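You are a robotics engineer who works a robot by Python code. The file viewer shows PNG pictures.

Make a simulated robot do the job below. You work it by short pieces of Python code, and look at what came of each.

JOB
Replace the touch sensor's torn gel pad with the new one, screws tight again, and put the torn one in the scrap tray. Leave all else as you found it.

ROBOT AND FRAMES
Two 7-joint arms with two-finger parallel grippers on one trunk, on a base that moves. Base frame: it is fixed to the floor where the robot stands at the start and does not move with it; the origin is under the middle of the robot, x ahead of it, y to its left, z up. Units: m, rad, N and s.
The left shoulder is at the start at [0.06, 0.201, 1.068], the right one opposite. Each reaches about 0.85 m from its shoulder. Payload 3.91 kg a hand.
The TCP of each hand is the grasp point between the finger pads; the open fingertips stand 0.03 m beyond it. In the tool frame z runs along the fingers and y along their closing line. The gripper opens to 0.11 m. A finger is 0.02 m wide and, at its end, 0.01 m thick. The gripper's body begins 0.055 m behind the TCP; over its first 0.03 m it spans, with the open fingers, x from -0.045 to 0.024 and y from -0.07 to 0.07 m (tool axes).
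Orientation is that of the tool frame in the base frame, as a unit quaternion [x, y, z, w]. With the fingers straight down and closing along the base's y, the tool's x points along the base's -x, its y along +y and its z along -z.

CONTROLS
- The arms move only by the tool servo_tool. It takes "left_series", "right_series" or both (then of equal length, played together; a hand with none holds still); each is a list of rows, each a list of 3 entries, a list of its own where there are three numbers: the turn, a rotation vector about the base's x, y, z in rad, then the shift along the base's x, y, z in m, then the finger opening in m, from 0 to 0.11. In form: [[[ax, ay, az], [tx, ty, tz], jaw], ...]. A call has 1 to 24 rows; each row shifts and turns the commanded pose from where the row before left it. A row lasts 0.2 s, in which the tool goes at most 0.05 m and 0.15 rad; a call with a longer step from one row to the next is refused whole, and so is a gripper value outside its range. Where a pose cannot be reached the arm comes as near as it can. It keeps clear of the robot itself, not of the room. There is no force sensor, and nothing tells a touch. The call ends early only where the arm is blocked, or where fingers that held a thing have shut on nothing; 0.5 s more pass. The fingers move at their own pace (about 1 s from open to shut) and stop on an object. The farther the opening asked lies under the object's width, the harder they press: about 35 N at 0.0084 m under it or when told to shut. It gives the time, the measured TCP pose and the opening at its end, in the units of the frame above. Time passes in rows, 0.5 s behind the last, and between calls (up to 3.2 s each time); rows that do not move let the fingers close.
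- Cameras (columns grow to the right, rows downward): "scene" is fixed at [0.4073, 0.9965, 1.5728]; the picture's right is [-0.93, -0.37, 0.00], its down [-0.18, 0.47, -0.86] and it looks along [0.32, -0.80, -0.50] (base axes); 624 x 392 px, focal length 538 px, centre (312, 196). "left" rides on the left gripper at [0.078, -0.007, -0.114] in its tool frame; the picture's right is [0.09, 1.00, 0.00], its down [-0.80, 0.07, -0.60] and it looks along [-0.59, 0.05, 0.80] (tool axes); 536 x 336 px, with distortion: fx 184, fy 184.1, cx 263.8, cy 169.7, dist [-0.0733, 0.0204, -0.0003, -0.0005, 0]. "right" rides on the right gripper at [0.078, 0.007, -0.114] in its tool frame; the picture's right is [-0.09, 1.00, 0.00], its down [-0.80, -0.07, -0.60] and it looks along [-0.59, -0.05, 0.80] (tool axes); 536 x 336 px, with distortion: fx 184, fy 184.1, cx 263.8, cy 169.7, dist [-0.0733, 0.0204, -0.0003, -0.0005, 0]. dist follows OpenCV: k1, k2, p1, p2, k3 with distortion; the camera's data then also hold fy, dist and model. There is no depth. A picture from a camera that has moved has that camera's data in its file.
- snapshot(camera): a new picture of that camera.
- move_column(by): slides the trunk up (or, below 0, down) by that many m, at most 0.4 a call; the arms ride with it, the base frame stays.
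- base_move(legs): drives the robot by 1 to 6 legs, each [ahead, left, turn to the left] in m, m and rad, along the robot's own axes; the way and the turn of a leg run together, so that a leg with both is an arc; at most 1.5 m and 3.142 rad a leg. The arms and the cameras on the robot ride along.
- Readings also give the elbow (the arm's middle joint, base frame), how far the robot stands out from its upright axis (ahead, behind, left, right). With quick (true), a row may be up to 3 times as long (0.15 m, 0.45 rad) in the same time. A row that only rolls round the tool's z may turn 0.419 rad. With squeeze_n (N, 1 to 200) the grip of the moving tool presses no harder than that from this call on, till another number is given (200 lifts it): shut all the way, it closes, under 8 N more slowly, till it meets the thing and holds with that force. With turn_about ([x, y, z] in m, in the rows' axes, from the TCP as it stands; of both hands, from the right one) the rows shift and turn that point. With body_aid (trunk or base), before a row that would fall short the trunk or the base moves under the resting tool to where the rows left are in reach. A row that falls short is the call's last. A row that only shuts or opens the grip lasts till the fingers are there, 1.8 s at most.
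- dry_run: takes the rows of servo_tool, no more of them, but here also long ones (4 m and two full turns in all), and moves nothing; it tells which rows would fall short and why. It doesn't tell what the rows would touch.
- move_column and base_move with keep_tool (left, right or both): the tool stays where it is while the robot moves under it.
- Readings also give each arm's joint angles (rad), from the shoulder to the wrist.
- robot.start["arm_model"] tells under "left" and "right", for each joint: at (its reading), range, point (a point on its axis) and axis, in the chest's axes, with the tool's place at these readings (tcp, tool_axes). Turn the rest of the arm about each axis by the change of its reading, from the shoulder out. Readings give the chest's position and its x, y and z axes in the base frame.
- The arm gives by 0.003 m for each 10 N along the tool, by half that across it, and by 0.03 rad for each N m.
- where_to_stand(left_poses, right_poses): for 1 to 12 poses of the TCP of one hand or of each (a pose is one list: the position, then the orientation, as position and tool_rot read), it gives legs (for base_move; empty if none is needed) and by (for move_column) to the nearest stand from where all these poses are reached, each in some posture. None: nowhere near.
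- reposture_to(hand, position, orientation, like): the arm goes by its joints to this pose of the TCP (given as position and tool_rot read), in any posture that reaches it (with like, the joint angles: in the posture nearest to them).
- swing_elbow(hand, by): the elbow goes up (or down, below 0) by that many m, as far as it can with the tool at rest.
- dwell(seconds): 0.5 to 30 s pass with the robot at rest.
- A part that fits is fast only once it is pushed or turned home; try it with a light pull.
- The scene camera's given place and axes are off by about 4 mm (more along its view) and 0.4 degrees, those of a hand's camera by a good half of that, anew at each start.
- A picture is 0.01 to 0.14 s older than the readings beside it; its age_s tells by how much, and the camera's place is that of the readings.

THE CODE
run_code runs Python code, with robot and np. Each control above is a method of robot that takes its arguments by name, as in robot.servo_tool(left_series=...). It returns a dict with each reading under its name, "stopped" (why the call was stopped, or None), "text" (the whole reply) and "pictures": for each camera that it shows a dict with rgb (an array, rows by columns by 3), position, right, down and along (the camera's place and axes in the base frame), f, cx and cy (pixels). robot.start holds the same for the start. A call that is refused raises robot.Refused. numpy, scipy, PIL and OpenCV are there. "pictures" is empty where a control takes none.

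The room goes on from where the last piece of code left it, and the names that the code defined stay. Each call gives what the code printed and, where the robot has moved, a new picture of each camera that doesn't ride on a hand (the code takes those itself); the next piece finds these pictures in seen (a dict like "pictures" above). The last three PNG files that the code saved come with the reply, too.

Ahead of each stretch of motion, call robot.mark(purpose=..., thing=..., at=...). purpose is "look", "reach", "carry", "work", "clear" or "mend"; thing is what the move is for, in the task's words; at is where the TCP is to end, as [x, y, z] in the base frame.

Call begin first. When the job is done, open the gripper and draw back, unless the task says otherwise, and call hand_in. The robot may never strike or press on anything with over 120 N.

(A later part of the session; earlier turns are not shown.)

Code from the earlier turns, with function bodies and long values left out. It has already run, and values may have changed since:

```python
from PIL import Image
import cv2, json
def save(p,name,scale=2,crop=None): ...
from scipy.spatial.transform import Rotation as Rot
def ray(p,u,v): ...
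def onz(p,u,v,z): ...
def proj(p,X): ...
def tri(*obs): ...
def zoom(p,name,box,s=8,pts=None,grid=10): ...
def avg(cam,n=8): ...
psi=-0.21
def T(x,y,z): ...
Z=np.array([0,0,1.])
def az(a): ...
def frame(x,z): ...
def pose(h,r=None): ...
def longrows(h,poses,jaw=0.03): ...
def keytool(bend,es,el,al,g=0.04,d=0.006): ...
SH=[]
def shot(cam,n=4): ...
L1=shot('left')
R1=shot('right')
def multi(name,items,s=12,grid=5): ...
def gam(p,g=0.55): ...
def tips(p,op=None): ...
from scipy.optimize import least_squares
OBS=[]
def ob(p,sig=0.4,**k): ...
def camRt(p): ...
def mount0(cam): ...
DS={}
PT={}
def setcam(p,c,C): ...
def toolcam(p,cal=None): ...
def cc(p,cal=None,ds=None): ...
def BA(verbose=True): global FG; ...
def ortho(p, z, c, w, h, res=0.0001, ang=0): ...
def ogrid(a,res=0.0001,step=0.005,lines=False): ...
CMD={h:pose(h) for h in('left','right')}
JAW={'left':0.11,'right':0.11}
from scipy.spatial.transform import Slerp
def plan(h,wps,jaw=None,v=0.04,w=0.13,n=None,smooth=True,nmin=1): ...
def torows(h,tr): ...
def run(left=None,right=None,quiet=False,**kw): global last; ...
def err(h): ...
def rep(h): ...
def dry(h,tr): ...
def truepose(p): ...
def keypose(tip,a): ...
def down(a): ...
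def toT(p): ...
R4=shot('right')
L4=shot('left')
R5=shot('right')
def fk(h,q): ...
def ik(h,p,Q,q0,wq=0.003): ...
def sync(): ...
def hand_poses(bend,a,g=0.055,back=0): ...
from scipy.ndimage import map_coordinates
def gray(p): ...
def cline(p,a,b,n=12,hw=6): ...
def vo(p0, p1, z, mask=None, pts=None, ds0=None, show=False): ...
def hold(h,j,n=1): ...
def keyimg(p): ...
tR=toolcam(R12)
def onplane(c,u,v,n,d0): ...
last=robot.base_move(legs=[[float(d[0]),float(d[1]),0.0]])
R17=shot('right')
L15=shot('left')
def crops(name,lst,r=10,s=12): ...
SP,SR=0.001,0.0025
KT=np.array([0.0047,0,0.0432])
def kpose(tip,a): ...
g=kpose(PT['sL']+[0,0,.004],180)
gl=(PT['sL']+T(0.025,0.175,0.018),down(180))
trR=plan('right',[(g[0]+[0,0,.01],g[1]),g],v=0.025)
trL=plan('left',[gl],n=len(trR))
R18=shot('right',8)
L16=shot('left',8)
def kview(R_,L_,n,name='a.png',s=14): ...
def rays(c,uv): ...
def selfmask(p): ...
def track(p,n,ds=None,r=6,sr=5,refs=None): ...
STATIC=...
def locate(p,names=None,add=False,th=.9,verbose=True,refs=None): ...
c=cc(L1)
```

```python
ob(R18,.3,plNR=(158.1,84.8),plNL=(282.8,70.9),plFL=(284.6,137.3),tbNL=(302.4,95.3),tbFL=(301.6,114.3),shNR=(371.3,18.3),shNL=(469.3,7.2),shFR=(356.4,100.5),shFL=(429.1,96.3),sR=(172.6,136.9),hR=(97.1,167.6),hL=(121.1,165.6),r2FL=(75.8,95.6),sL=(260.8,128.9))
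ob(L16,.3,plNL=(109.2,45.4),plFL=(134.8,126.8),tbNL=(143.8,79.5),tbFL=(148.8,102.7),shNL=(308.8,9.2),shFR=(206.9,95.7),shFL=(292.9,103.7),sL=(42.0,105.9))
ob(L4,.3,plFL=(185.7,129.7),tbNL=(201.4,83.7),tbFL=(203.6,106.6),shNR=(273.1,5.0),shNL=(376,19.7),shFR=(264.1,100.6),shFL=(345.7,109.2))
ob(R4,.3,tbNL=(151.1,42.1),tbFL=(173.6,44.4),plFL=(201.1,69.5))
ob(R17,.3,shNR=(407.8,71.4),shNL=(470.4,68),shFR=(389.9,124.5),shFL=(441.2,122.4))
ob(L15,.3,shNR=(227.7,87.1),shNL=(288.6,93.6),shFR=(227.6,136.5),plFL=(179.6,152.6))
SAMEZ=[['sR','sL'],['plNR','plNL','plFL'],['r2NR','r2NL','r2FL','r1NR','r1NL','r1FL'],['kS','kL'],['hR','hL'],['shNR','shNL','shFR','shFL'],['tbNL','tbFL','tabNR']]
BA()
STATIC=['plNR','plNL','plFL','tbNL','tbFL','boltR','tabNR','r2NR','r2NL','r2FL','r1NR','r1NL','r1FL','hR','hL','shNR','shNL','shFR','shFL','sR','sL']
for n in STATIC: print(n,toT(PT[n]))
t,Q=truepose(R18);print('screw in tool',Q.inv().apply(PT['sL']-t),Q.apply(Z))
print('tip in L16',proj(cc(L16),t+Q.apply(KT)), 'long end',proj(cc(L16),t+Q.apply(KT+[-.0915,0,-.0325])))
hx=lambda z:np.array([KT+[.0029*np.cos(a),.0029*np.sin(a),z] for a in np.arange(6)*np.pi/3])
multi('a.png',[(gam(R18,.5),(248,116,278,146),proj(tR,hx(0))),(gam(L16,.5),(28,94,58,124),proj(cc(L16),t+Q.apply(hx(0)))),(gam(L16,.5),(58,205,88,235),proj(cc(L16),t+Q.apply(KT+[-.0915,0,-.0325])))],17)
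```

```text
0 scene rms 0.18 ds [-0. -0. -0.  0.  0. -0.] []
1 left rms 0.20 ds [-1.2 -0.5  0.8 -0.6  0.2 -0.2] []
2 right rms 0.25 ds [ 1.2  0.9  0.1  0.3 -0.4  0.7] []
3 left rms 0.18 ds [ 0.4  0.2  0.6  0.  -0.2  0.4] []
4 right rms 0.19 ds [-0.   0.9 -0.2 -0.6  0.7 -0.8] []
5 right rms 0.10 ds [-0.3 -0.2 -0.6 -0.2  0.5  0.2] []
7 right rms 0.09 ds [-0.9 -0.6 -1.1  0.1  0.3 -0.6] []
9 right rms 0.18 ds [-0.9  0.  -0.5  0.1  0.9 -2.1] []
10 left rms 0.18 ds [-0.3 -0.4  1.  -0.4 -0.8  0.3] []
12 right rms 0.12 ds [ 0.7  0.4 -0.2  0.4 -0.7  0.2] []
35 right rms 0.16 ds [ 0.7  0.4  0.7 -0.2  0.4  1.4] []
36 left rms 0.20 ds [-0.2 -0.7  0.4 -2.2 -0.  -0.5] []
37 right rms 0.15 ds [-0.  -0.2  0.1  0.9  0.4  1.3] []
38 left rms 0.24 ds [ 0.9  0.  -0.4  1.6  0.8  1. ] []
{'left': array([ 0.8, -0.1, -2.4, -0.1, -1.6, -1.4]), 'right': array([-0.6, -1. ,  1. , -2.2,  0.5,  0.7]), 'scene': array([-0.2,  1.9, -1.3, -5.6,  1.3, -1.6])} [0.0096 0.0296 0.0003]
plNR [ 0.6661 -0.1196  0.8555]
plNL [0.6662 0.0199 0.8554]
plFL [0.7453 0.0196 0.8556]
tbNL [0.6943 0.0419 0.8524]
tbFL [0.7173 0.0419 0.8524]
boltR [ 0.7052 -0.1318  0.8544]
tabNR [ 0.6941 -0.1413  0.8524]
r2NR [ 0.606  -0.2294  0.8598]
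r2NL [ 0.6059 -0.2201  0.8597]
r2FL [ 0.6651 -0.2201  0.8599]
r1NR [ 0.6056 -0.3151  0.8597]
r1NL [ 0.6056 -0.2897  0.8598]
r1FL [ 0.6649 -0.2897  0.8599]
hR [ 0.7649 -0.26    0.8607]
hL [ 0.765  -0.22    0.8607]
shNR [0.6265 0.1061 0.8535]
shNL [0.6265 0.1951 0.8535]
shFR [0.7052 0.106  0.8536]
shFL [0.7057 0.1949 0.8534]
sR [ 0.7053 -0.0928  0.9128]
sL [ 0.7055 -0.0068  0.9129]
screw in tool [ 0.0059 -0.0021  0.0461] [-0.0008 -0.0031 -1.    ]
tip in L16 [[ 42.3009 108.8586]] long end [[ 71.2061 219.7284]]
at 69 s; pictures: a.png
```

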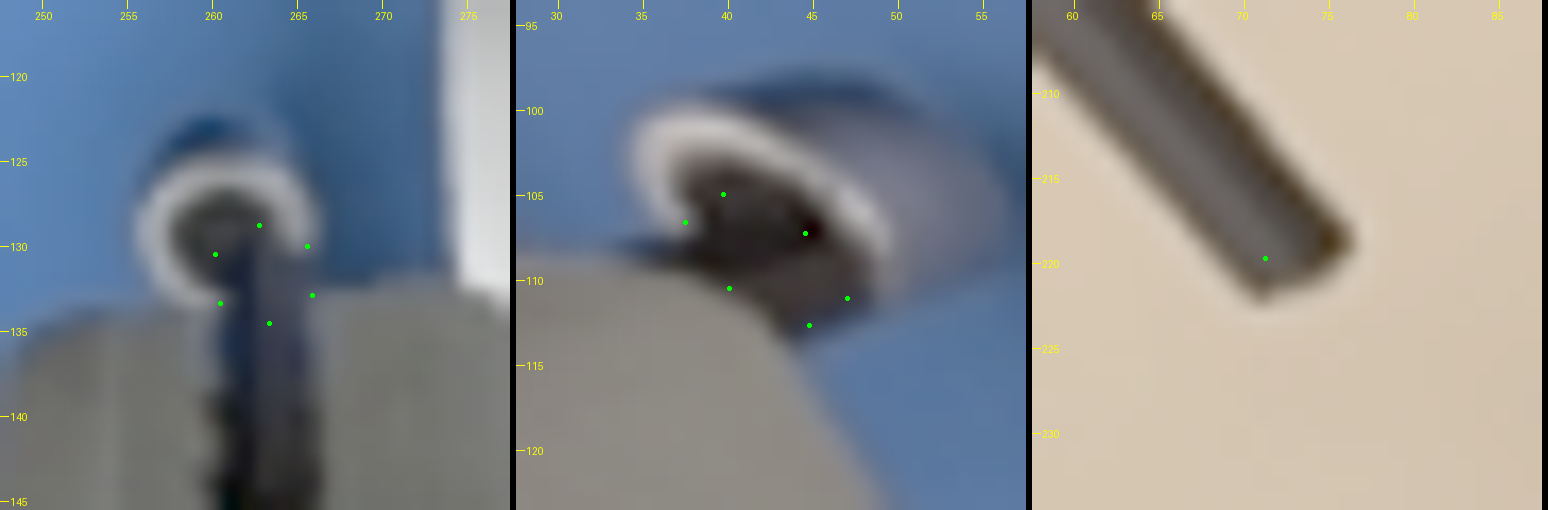

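```python
KT=np.array([0.0039,0,0.0438])
CMD['right']=truepose(R18);CMD['left']=truepose(L16)
robot.mark(purpose='work',thing='left screw: seat the hex key and loosen',at=kpose(PT['sL']-[0,0,.003],180)[0].tolist())
def kcheck(n,show=True,add=False,left=True):
    R_=shot('right',6);t,Q=locate(R_,[k for k in STATIC if k!=n],add=add)
    e=toT(t+Q.apply(KT)-PT[n])*1000;a=np.degrees(np.arctan2(*toT(Q.apply([1,0,0]))[1::-1]))%360
    print('tip-screw (T,mm)',e.round(2),'cmd',(toT(CMD['right'][0]+CMD['right'][1].apply(KT)-PT[n])*1000).round(2),'az %.1f'%a,'rot err',(toT((Q*CMD['right'][1].inv()).as_rotvec())*1000).round(1),'open',last['right_opening'])
    L_=shot('left',4);DS[L_['id']]=np.concatenate([LP[0]-L_['L'][0],(LP[1]*L_['L'][1].inv()).as_rotvec()])
    if show:
        it=[(gam(R_,.5),(248,116,278,146),proj(tR,hx(0)))]
        for X,c_ in((t+Q.apply(hx(0)),PT[n]),(t+Q.apply([KT+[-.0915,0,-.0325]]),None)):
            b=proj(cc(L_),X[0] if c_ is None else c_)[0].round().astype(int)
            if abs(b).max()<600: it.append((gam(L_,.5),(b[0]-15,b[1]-15,b[0]+15,b[1]+15),proj(cc(L_),X)))
        multi('a.png',it,17)
    return R_,L_,(t,Q)
LP=truepose(L16);tR=toolcam(R18)
run(right=plan('right',[kpose(PT['sL']+[0,0,.0007],180)],nmin=2))
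R19,L17,tp=kcheck('sL')
```

```text
STOP/NOTE None ["right joints allow a turn about the tool's z of: [2.967, -4.189]"]
right t 69.7 [ 0.6913 -0.1553  0.9582] err mm [-1.1 -0.7  0.8] mrad [-4.   0.4 -2.5] open 0.0046 q [-0.749, 0.944, -0.248, 1.358, -0.108, 1.052, 0.689]
39 right n 12 med 0.15 ds [ 0.4 -0.2 -0.1 -0.3  1.9  0.7] bad ['r1FL']
tip-screw (T,mm) [-0.57 -1.22  1.44] cmd [0.  0.  0.7] az 179.9 rot err [-4.7  1.4 -1.7] open 0.0046
at 70 s; pictures: scene, a.png
```

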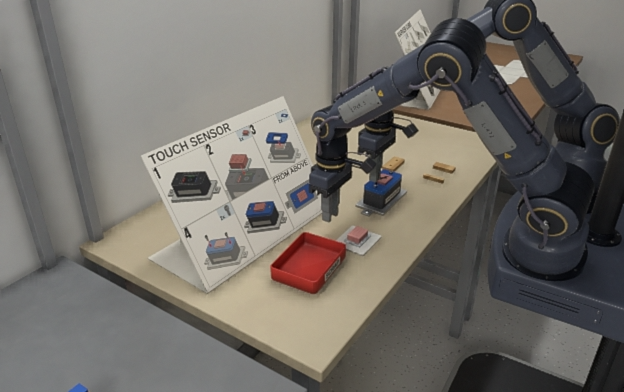

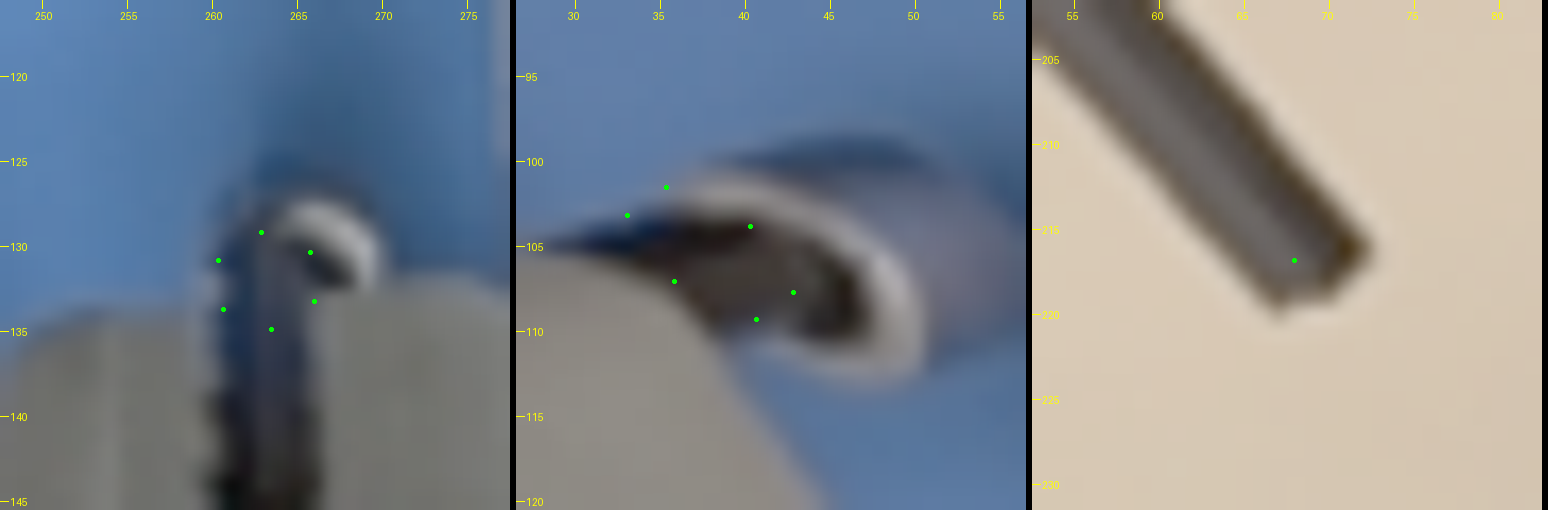

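```python
def shift(h,d,jaw=None,n=None,**kw):
    p,Q=CMD[h];run(**{h:plan(h,[(p+T(*(np.array(d)/1000)),Q)],jaw=jaw,n=n,nmin=2,v=0.02)},**kw)
shift('right',[0.57,1.22,-1.1])
R20,L18,tp=kcheck('sL')
```

```text
STOP/NOTE None ["right joints allow a turn about the tool's z of: [2.967, -4.189]"]
right t 70.7 [ 0.6929 -0.1553  0.9566] err mm [-0.3 -1.8  0.3] mrad [-2.2 -1.8 -2.5] open 0.0046 q [-0.747, 0.948, -0.248, 1.356, -0.108, 1.049, 0.689]
41 right n 11 med 0.09 ds [-0.9  0.3  0.3  0.1  1.   1.6] bad []
tip-screw (T,mm) [-0.26 -0.56  0.15] cmd [ 0.57  1.22 -0.4 ] az 180.0 rot err [-1.9 -1.2 -0.9] open 0.0046
at 71 s; pictures: scene, a.png
```

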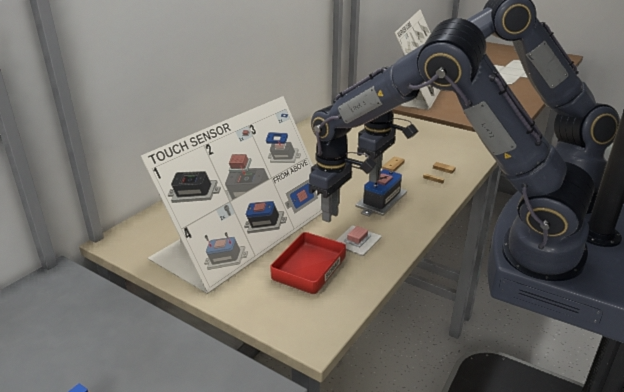

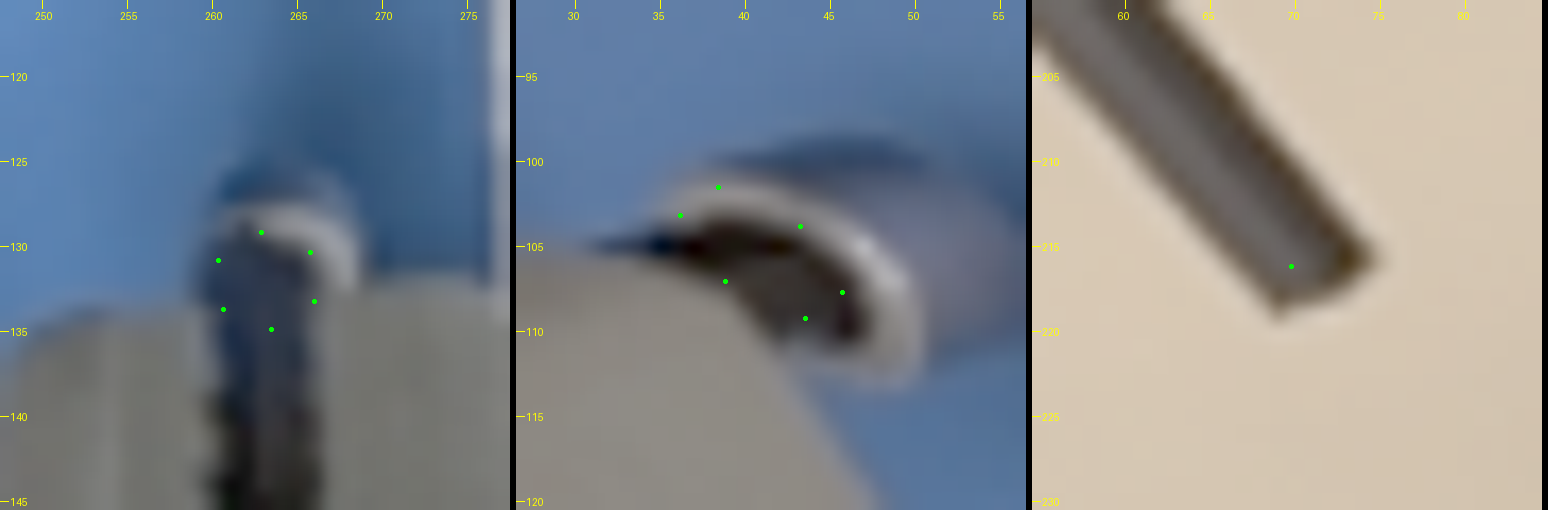

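```python
p,Q=CMD['right'];p1=p+T(.00025,.0006,0)
run(right=[(p1,Q,0),(p1-[0,0,.001],Q,0),(p1-[0,0,.0025],Q,0)])
R21,L19,tp=kcheck('sL')
```

```text
STOP/NOTE None ["right joints allow a turn about the tool's z of: [2.967, -4.189]"]
right t 71.6 [ 0.6933 -0.1533  0.9532] err mm [-0.3 -0.3 -0.6] mrad [-4.2 -1.6 -2.5] open 0.0046 q [-0.747, 0.953, -0.246, 1.358, -0.108, 1.044, 0.691]
43 right n 11 med 0.13 ds [-1.  -1.3  0.7  1.4  1.1  1.3] bad []
tip-screw (T,mm) [-0.05 -0.16 -2.78] cmd [ 0.82  1.82 -2.9 ] az 179.9 rot err [-2.6 -1.  -1.2] open 0.0046
at 72 s; pictures: scene, a.png
```

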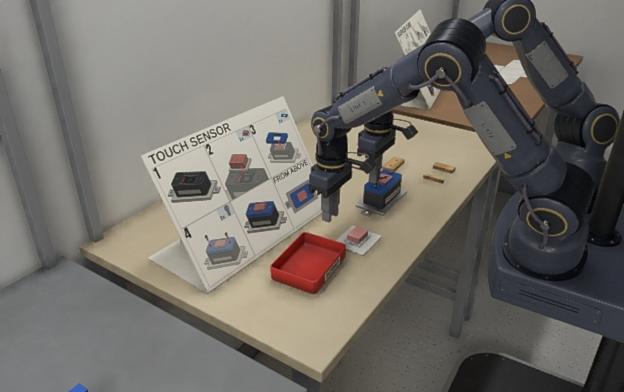

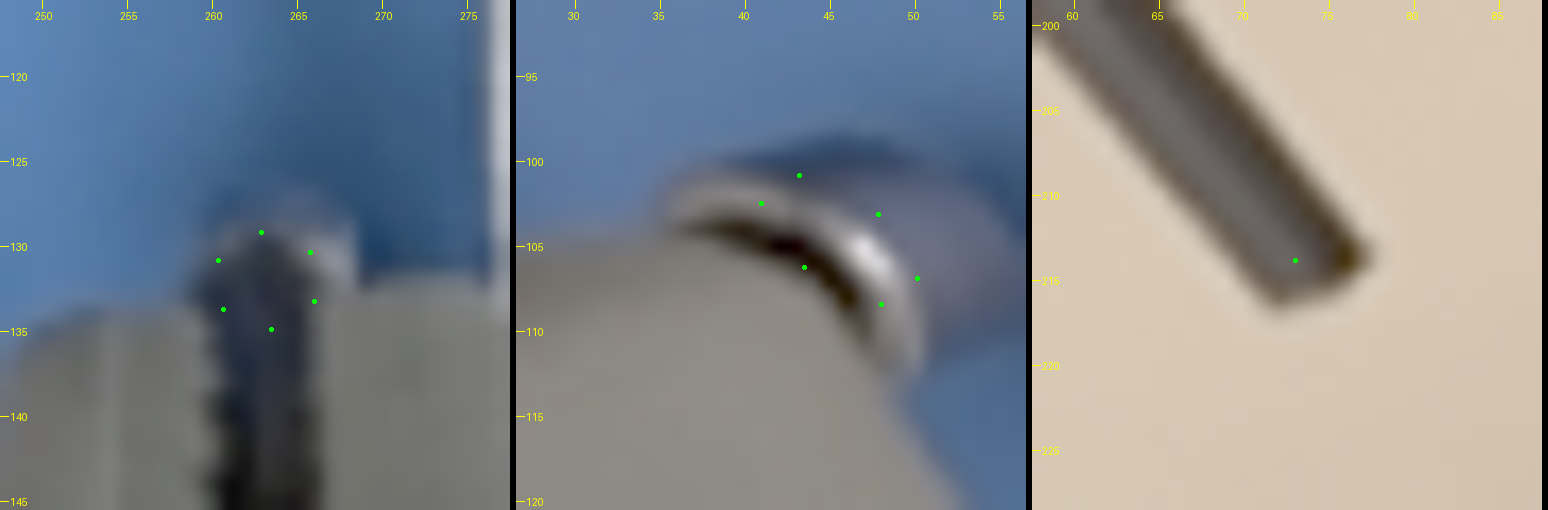

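```python
def turn(h,deg,about,dz=0,step=8,jaw=None,extra=np.zeros(3)):
    p,Q=CMD[h];c=p+Q.apply(about);N=max(1,int(np.ceil(abs(deg)/step)));j=JAW[h] if jaw is None else jaw;tr=[]
    for i in range(1,N+1):
        Qn=Rot.from_euler('z',deg*i/N,degrees=True)*Q;tr.append((c+(dz*Z+extra)*i/N-Qn.apply(about),Qn,j))
    return tr
shift('right',[0,0.1,-1.8],squeeze_n=200)
R22,L20,tp=kcheck('sL')
```

```text
STOP/NOTE None ["right joints allow a turn about the tool's z of: [2.967, -4.189]"]
right t 72.3 [ 0.6933 -0.1535  0.9532] err mm [-0.3 -0.6  1.2] mrad [-0.   0.  -0.3] open 0.0044 q [-0.744, 0.951, -0.246, 1.36, -0.106, 1.04, 0.689]
45 right n 12 med 0.15 ds [-0.8 -1.1  0.7 -0.7  1.3 -1.6] bad []
tip-screw (T,mm) [ 0.01 -0.1  -2.8 ] cmd [ 0.82  1.92 -4.7 ] az 179.9 rot err [-1.   1.1 -1.8] open 0.0044
at 72 s; pictures: scene, a.png
```

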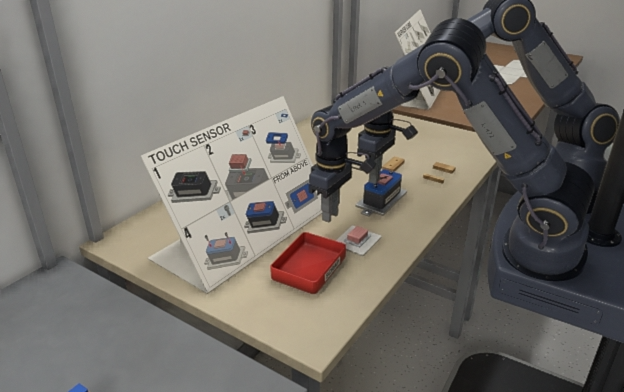

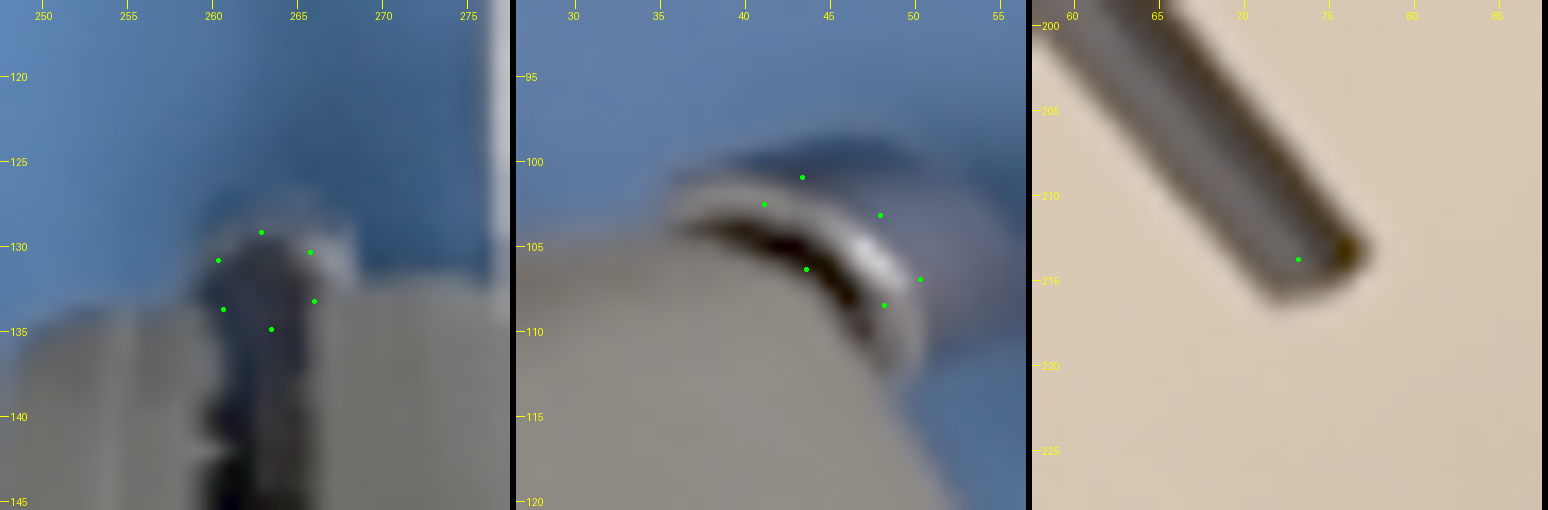

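```python
run(right=turn('right',8,KT,step=4))
R23,L21,tp=kcheck('sL')
```

```text
STOP/NOTE None ["right joints allow a turn about the tool's z of: [3.142, -4.014]"]
right t 73.0 [ 0.6933 -0.1528  0.9532] err mm [-0.4 -0.5  1.2] mrad [ 1.9 -4.1 -5.7] open 0.0044 q [-0.728, 0.946, -0.213, 1.363, -0.138, 1.035, 0.574]
47 right n 12 med 0.1 ds [-0.7 -1.3  0.6 -0.6  0.4 -0.4] bad ['shNL']
tip-screw (T,mm) [ 0.27  0.06 -2.94] cmd [ 0.82  1.92 -4.7 ] az 187.7 rot err [ 2.  -3.3 -6.1] open 0.0044
at 73 s; pictures: scene, a.png
```

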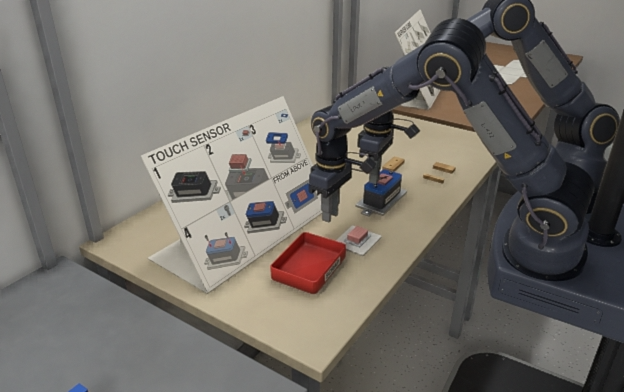

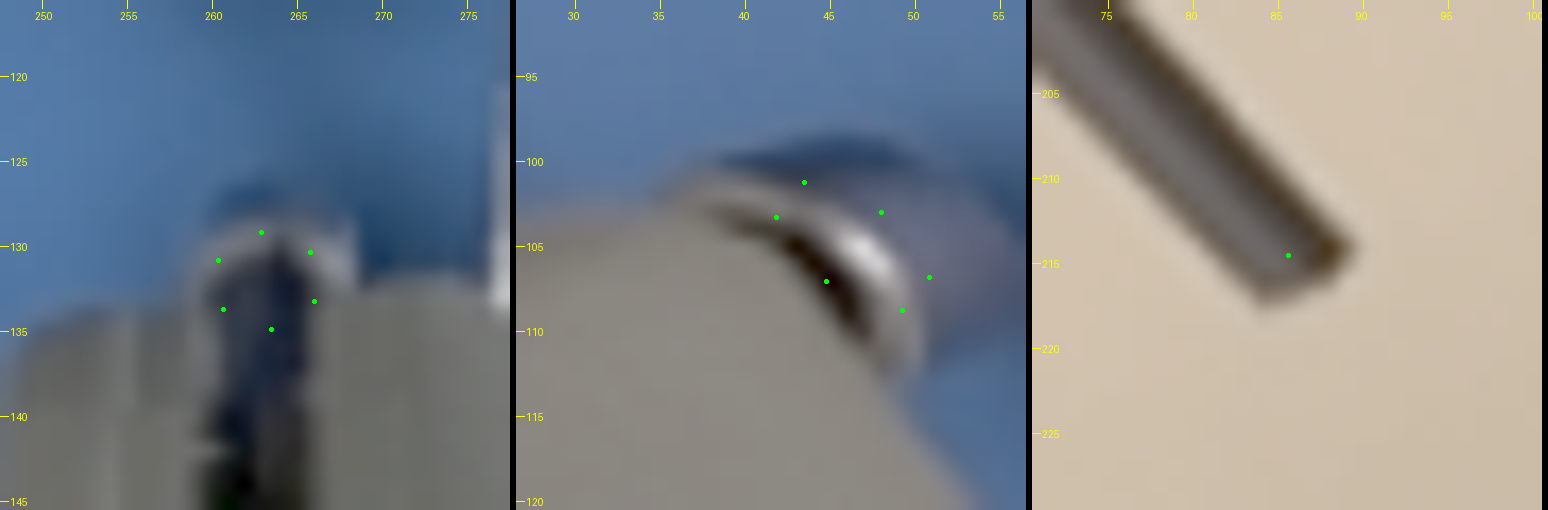

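```python
for d in (16,21,45):
    run(right=turn('right',d,KT),quiet=True)
    R24,L22,tp=kcheck('sL')
    if not 0.004<last['right_opening']<0.0055: break
save(R24,'r.png',2)
```

```text
STOP/NOTE None ["right joints allow a turn about the tool's z of: [3.316, -3.84]"]
49 right n 12 med 0.15 ds [-0.  -0.3  0.9 -1.   1.9 -0.4] bad []
tip-screw (T,mm) [ 0.15  0.   -2.93] cmd [ 0.82  1.92 -4.7 ] az 203.8 rot err [ 3.6 -0.9 -2.9] open 0.0044
STOP/NOTE None ["right joints allow a turn about the tool's z of: [3.665, -3.491]"]
51 right n 7 med 0.16 ds [ 0.4 -0.2  0.6 -4.   1.7 -1.5] bad []
tip-screw (T,mm) [ 0.18  0.07 -2.68] cmd [ 0.82  1.92 -4.7 ] az 224.7 rot err [11.1 -2.3 -4.9] open 0.0044
STOP/NOTE None ["right joints allow a turn about the tool's z of: [4.538, -2.618]"]
Traceback (most recent call last):
  File "code44", line 6, in kcheck
    R_=shot('right',6);t,Q=locate(R_,[k for k in STATIC if k!=n],add=add)
                           ~~~~~~^^^^^^^^^^^^^^^^^^^^^^^^^^^^^^^^^^^^^^^^
  File "code41", line 52, in locate
    s=least_squares(f,np.zeros(6),x_scale=1e-3,loss='soft_l1',f_scale=1.5);DS[p['id']]=s.x;e=s.fun[6:].reshape(-1,2)*.25
  File "code41", line 51, in <lambda>
    f=lambda x:np.concatenate([x[:3]/SP/1.5,x[3:]/SR,(proj(cc(p,ds=x),X)-U).ravel()/.25])
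                                                      ~~~~^^^^^^^^^^^^^^
  File "code2", line 14, in proj
    X=np.atleast_2d(X)-np.array(p['position'])
      ~~~~~~~~~~~~~~~~^~~~~~~~~~~~~~~~~~~~~~~~
ValueError: operands could not be broadcast together with shapes (1,0) (3,)
at 76 s; pictures: scene, a.png
```

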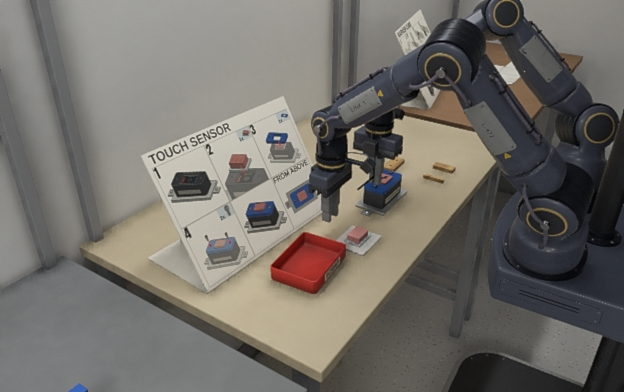

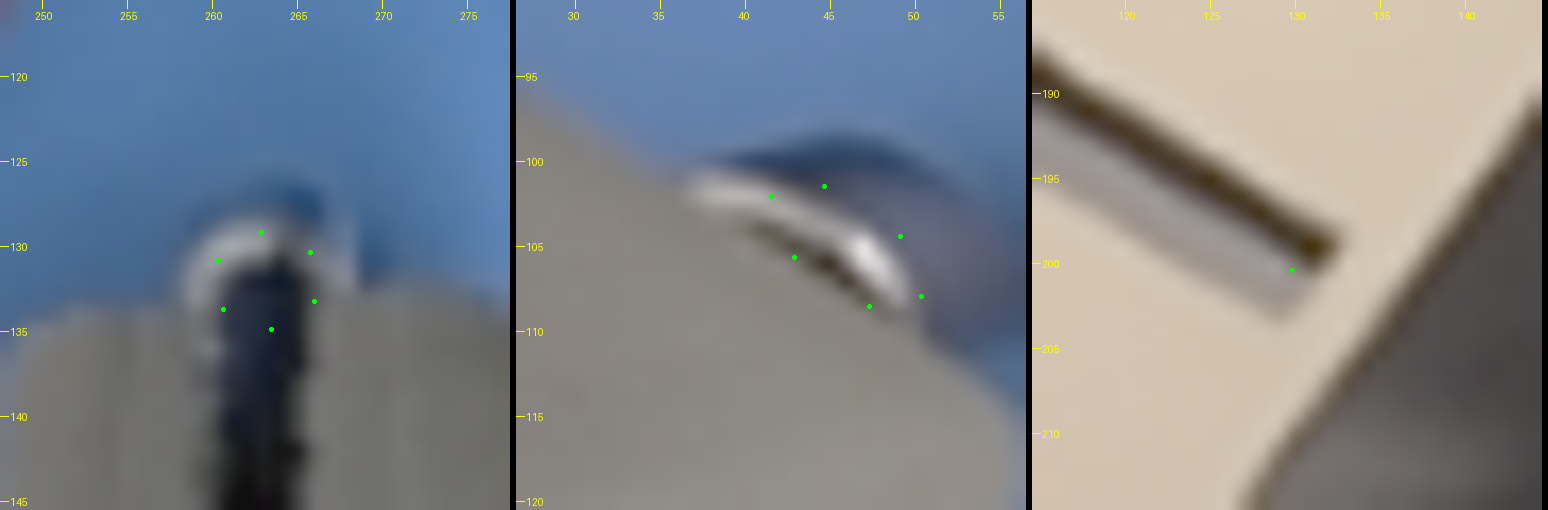

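```python
rep('right')
R25=SH[-1];L23=shot('left',8)
zoom(R25,'r.png',(100,0,440,200),4,proj(cc(R25),np.array([PT[n] for n in STATIC])));zoom(L23,'l.png',(0,20,260,200),5)
```

```text
right t 76.4 [ 0.6878 -0.15    0.9545] err mm [-2.8 -1.8  2.5] mrad [12.5 -2.7  0.2] open 0.0044 q [-0.529, 0.935, 0.127, 1.372, -0.431, 1.08, -0.661]
at 76 s; pictures: r.png, l.png
```

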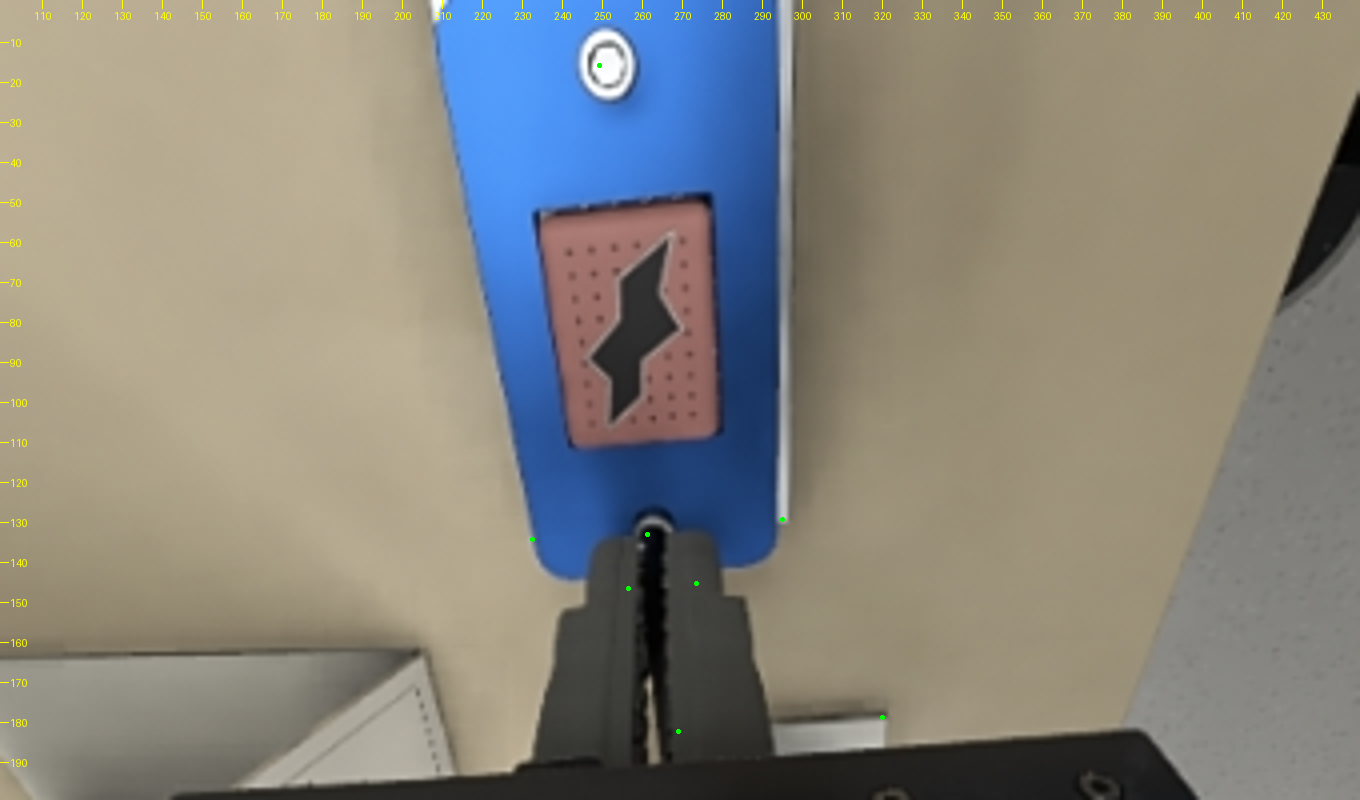

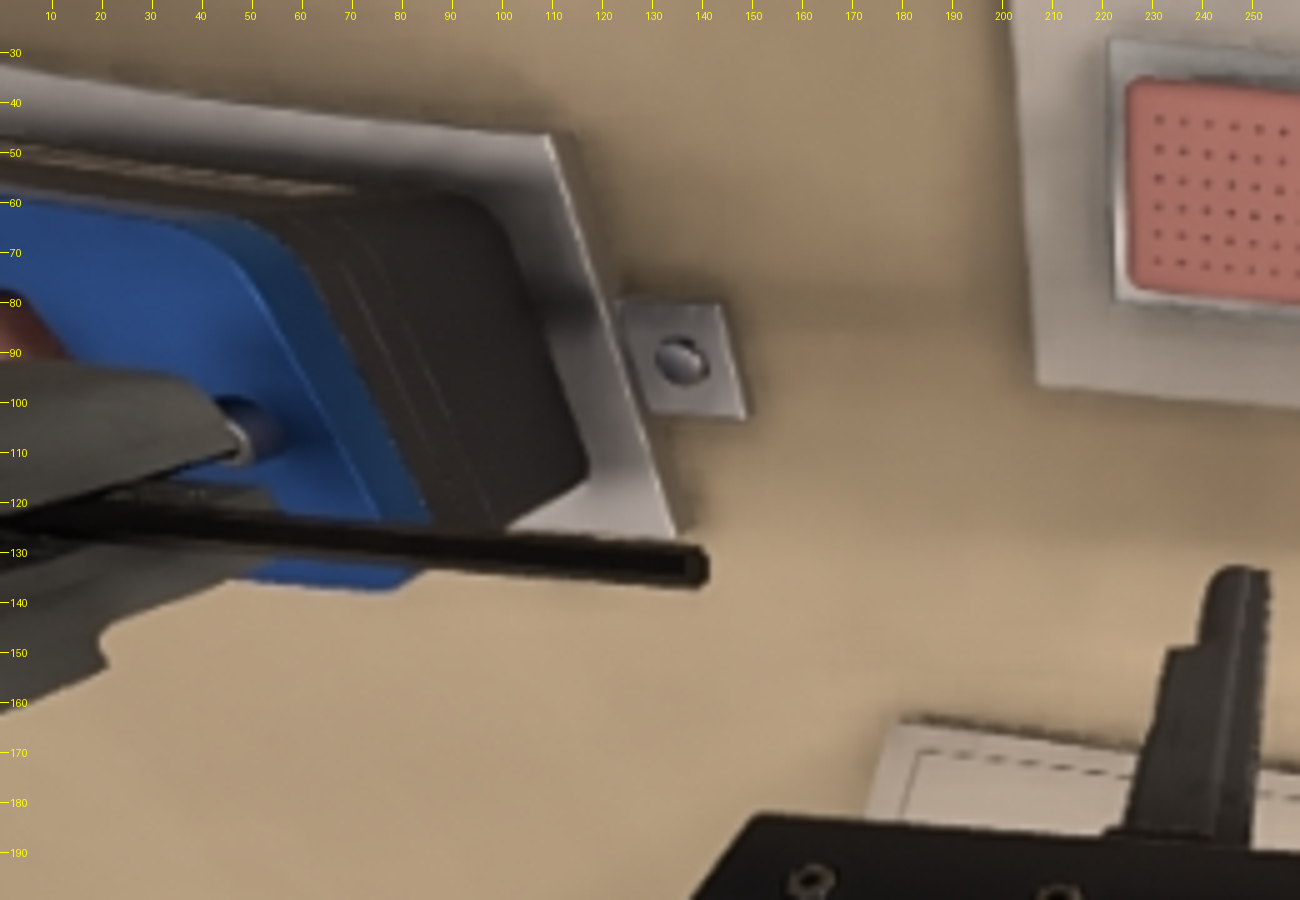

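```python
R25['rgb']=avg('right',16)['rgb']
def headfit(p,u,z,show=None):
    c=cc(p);X=onz(c,*u,z)
    for it in range(3):
        a=np.linspace(0,2*np.pi,72,endpoint=False);rr=np.arange(0.0015,0.0065,0.00005)
        W=X+rr[None,:,None]*np.stack([np.cos(a+psi),np.sin(a+psi),0*a],1)[:,None,:]
        uv=proj(c,W.reshape(-1,3));I=map_coordinates(p['rgb'][...,0].astype(float),[uv[:,1],uv[:,0]],order=3).reshape(72,-1)
        g=np.gradient(I,axis=1);k=rr>0.0037;ro=rr[k][g[:,k].argmin(1)]
        A=np.stack([np.ones(72),np.cos(a+psi),np.sin(a+psi)],1);s=least_squares(lambda x:A@x-ro,[.005,0,0],loss='soft_l1',f_scale=1e-4,x_scale=1e-3).x;X=X+[s[1],s[2],0]
    k=(rr>.0024)&(rr<.0036);v=I[:,k].mean(1);h=-(v*np.exp(6j*a)).mean()
    return X,proj(c,X)[0],s[0],np.degrees(np.angle(h))/6%60,abs(h)
X,u,r,ang,amp=headfit(R25,(251.5,15.5),PT['sR'][2]);print(u,r,ang,amp)
ob(R25,.3,sR=tuple(u),plNL=(296.7,130.5),shNR=(321.2,177.7))
Image.fromarray(np.hstack([ogrid(ortho(cc(R25),X[2],X,0.014,0.014,res=0.00002,ang=psi),0.00002,0.001),ogrid(ortho(cc(R18),X[2],PT['sR'],0.014,0.014,res=0.00002,ang=psi),0.00002,0.001)])).save('b.png')
for n,u in dict(tear1=(200,130),tear2=(211,127),tear3=(220,140),tear4=(229,137)).items():
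    PT[n]=onz(cc(R18),*u,.9122);ob(R18,.2,**{n:u});STATIC.append(n)
    for p in(R25,R4,L4,L1,R5,R17,L15,R1):
        k=track(p,n,r=5,refs=[R18['id']])
        if k and k[1]>.9: ob(p,.25,**{n:tuple(k[0])})
        print(n,p['id'],k and round(k[1],2),end=';')
BA()
```

```text
[251.2657  15.7399] 0.004495552102510894 30.656483724486716 5.834658995392737
tear1 53 0.99;tear1 9 0.95;tear1 10 0.98;tear1 3 0.94;tear1 12 0.86;tear1 35 None;tear1 36 0.87;tear1 4 0.69;tear2 53 0.99;tear2 9 0.99;tear2 10 0.98;tear2 3 0.98;tear2 12 0.97;tear2 35 0.98;tear2 36 0.97;tear2 4 0.95;tear3 53 0.99;tear3 9 0.97;tear3 10 0.99;tear3 3 0.95;tear3 12 0.94;tear3 35 0.96;tear3 36 0.91;tear3 4 0.85;tear4 53 0.99;tear4 9 0.95;tear4 10 0.98;tear4 3 0.94;tear4 12 0.94;tear4 35 0.94;tear4 36 0.92;tear4 4 0.86;0 scene rms 0.17 ds [-0. -0. -0. -0. -0.  0.] []
1 left rms 0.20 ds [-1.2 -0.5  0.8 -0.5  0.2 -0.2] []
2 right rms 0.25 ds [ 1.   1.  -0.1  0.3 -0.3  0.6] []
3 left rms 0.17 ds [ 0.3  0.1  0.5  0.2 -0.3  0.6] []
4 right rms 0.19 ds [-0.1  0.9 -0.2  0.1  1.  -0.6] []
5 right rms 0.11 ds [-0.3 -0.1 -0.5 -0.1  0.4  0.2] []
7 right rms 0.09 ds [-0.8 -0.5 -1.   0.1  0.3 -0.6] []
9 right rms 0.16 ds [-1.   0.  -0.1 -0.3  1.2 -1.6] []
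10 left rms 0.15 ds [-0.4 -0.5  1.  -0.8 -0.9  0.2] []
12 right rms 0.12 ds [ 0.5  0.4 -0.2  0.9 -0.5  0.6] []
35 right rms 0.16 ds [ 0.6  0.6  0.6 -0.8  0.7  1.4] []
36 left rms 0.18 ds [-0.3 -0.7  0.5 -2.   0.2 -0.2] []
37 right rms 0.17 ds [-0.2 -0.  -0.   0.1  0.1  1.2] []
38 left rms 0.23 ds [ 0.7 -0.  -0.4  1.2  0.8  0.7] []
53 right rms 0.35 ds [ 1.3 -0.3 -0.2  0.9 -0.  -0.7] [('plNL', [-0.1, -1.0]), ('shNR', [0.0, 0.8])]
{'left': array([ 1. , -0.1, -2.6, -0.3, -2. , -1.7]), 'right': array([-0.3, -0.9,  0.9, -3.4,  0.3,  0.4]), 'scene': array([-0.3,  1.8, -1.4, -5.4,  1.4, -1.7])} [0.0096 0.0297 0.0004]
at 76 s; pictures: b.png
```

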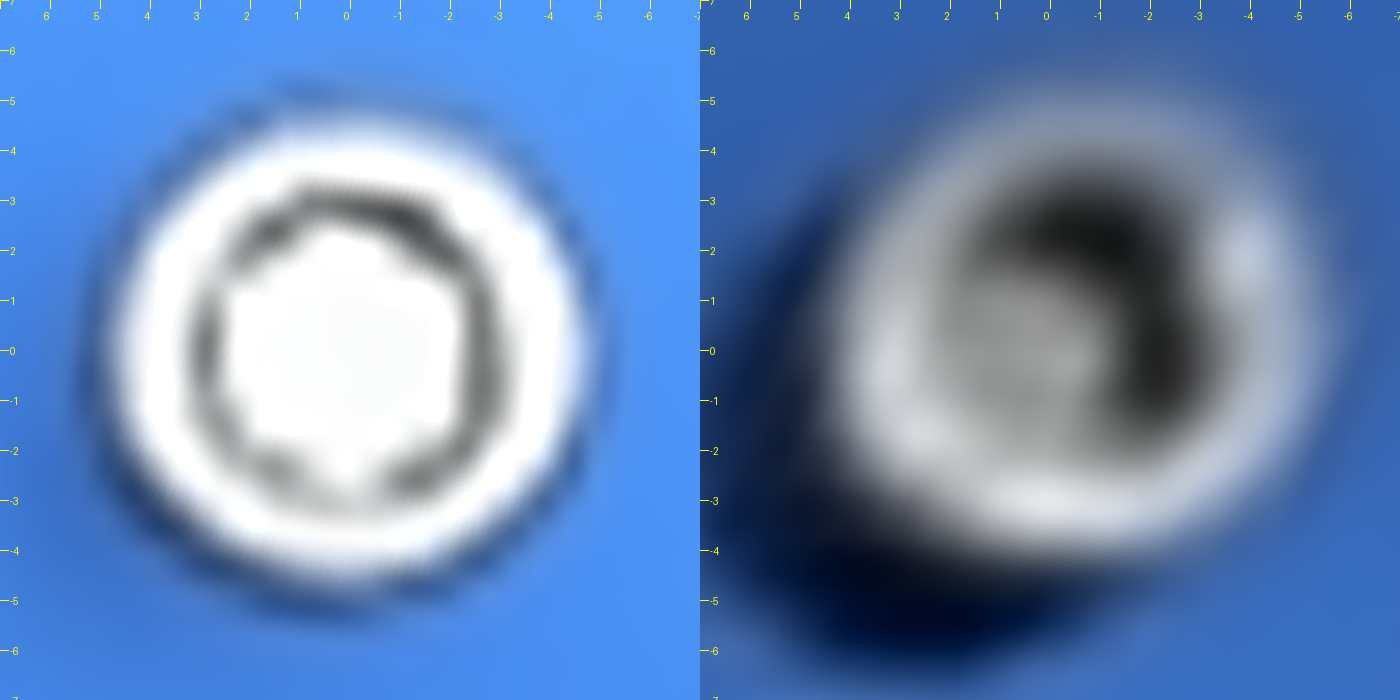

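```python
run(right=turn('right',60,KT,dz=0.0004,extra=T(0,0.0012,0)))
STATIC_ALL=list(STATIC)
R26,L24,tp=kcheck('sL')
save(R26,'r.png',2)
```

```text
STOP/NOTE None ["right joints allow a turn about the tool's z of: [5.585, -1.571]"]
right t 78.4 [ 0.6841 -0.1506  0.9544] err mm [-3.1 -2.3  2. ] mrad [ 1.4  3.7 -1. ] open 0.0044 q [-0.4, 0.958, 0.347, 1.381, -0.621, 1.148, -1.585]
55 right n 10 med 0.11 ds [ 1.4 -0.4 -0.9 -2.6  2.2 -3.8] bad ['r2NL']
tip-screw (T,mm) [-0.16  0.03 -3.59] cmd [ 1.13  3.13 -4.64] az 329.7 rot err [-2.4  5.5 -4.8] open 0.0044
at 78 s; pictures: scene, a.png, r.png
```

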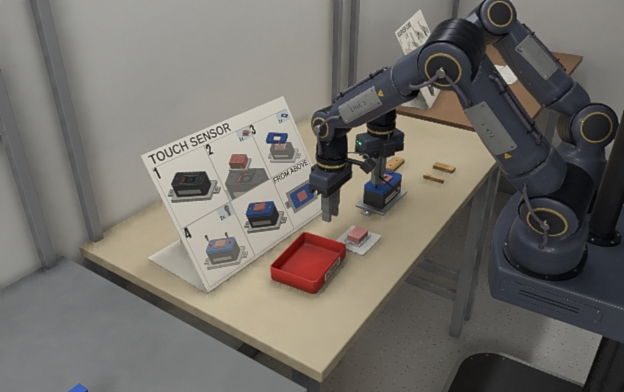

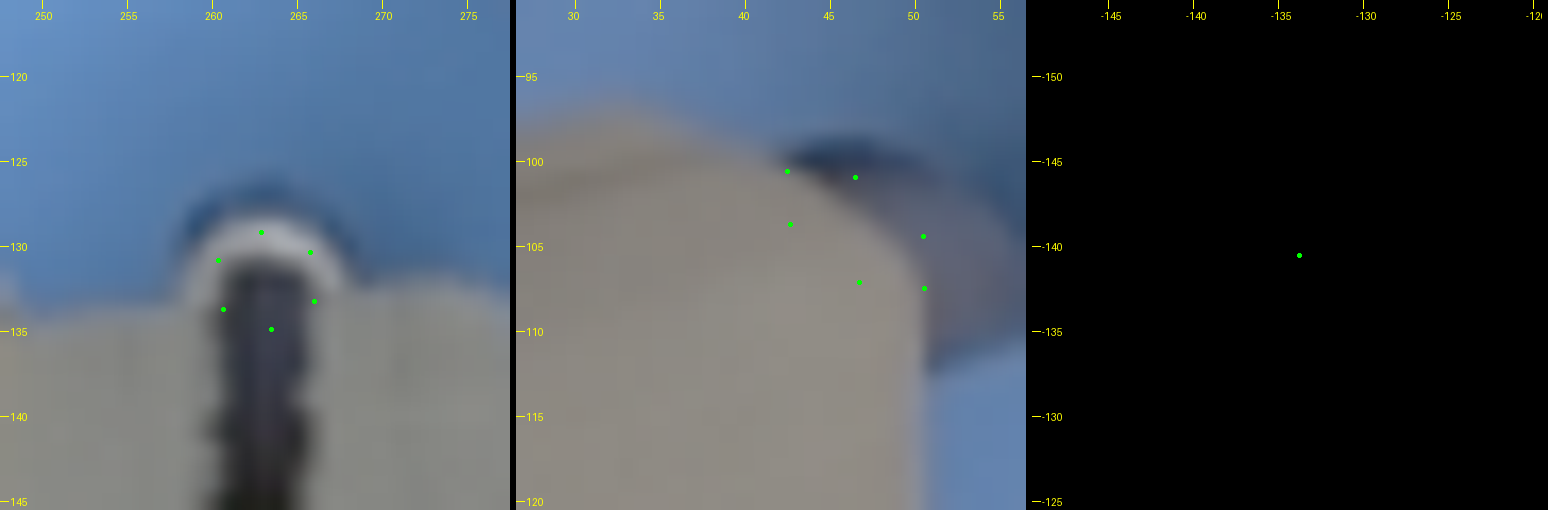

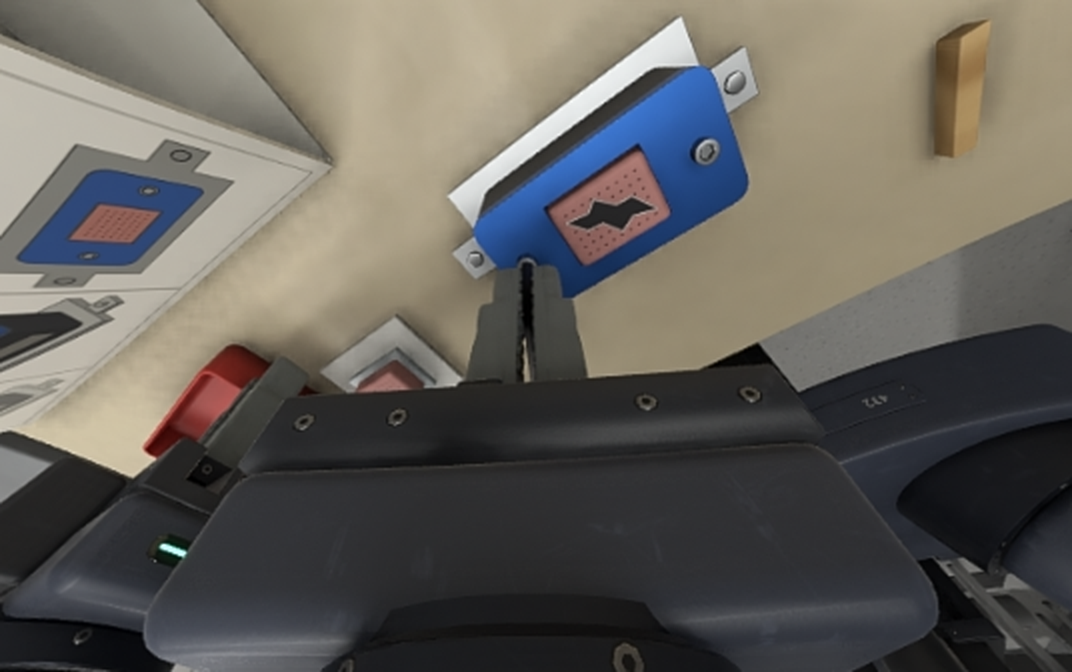

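```python
locate(R26,[k for k in STATIC if k!='sL'],add=True)
p,Q=CMD['right'];off=T(0.0011,0.0019,0)
g=kpose(PT['sR']+off+[0,0,.002],180);sl=Slerp([0,1],Rot.concatenate([Q,g[1]]))
robot.mark(purpose='carry',thing='hex key to the right screw',at=g[0].tolist())
tr=[(p+[0,0,.004],Q,0),(p+[0,0,.012],Q,0)]
CMD0=CMD['right'];CMD['right']=tr[-1][:2];tr+=plan('right',[(g[0]+[0,0,.008],sl(.9)),g],w=0.145);CMD['right']=CMD0
run(right=tr)
R27,L25,tp=kcheck('sR')
multi('b.png',[(gam(L17,.6),(28,92,68,122)),(gam(L25,.6),(28,92,68,122))],18)
save(R27,'r.png',2.5)
```

```text
55 right n 10 med 0.11 ds [ 1.4 -0.4 -0.9 -2.6  2.2 -3.8] bad ['r2NL']
STOP/NOTE None ["right joints allow a turn about the tool's z of: [3.316, -4.189]"]
right t 83.2 [ 0.6729 -0.2381  0.9596] err mm [-2.6 -1.1  0.7] mrad [-0.4 -4.   5.7] open 0.0044 q [-0.635, 0.784, -0.257, 1.564, -0.166, 0.963, 0.583]
57 right n 18 med 0.21 ds [-0.6 -0.2 -0.3  0.6  0.8 -4.1] bad ['r2NL']
tip-screw (T,mm) [-1.61 -0.05  2.4 ] cmd [1.1 1.9 2. ] az 180.1 rot err [ 0.8 -3.1  1.6] open 0.0044
at 83 s; pictures: scene, a.png, b.png, r.png
```

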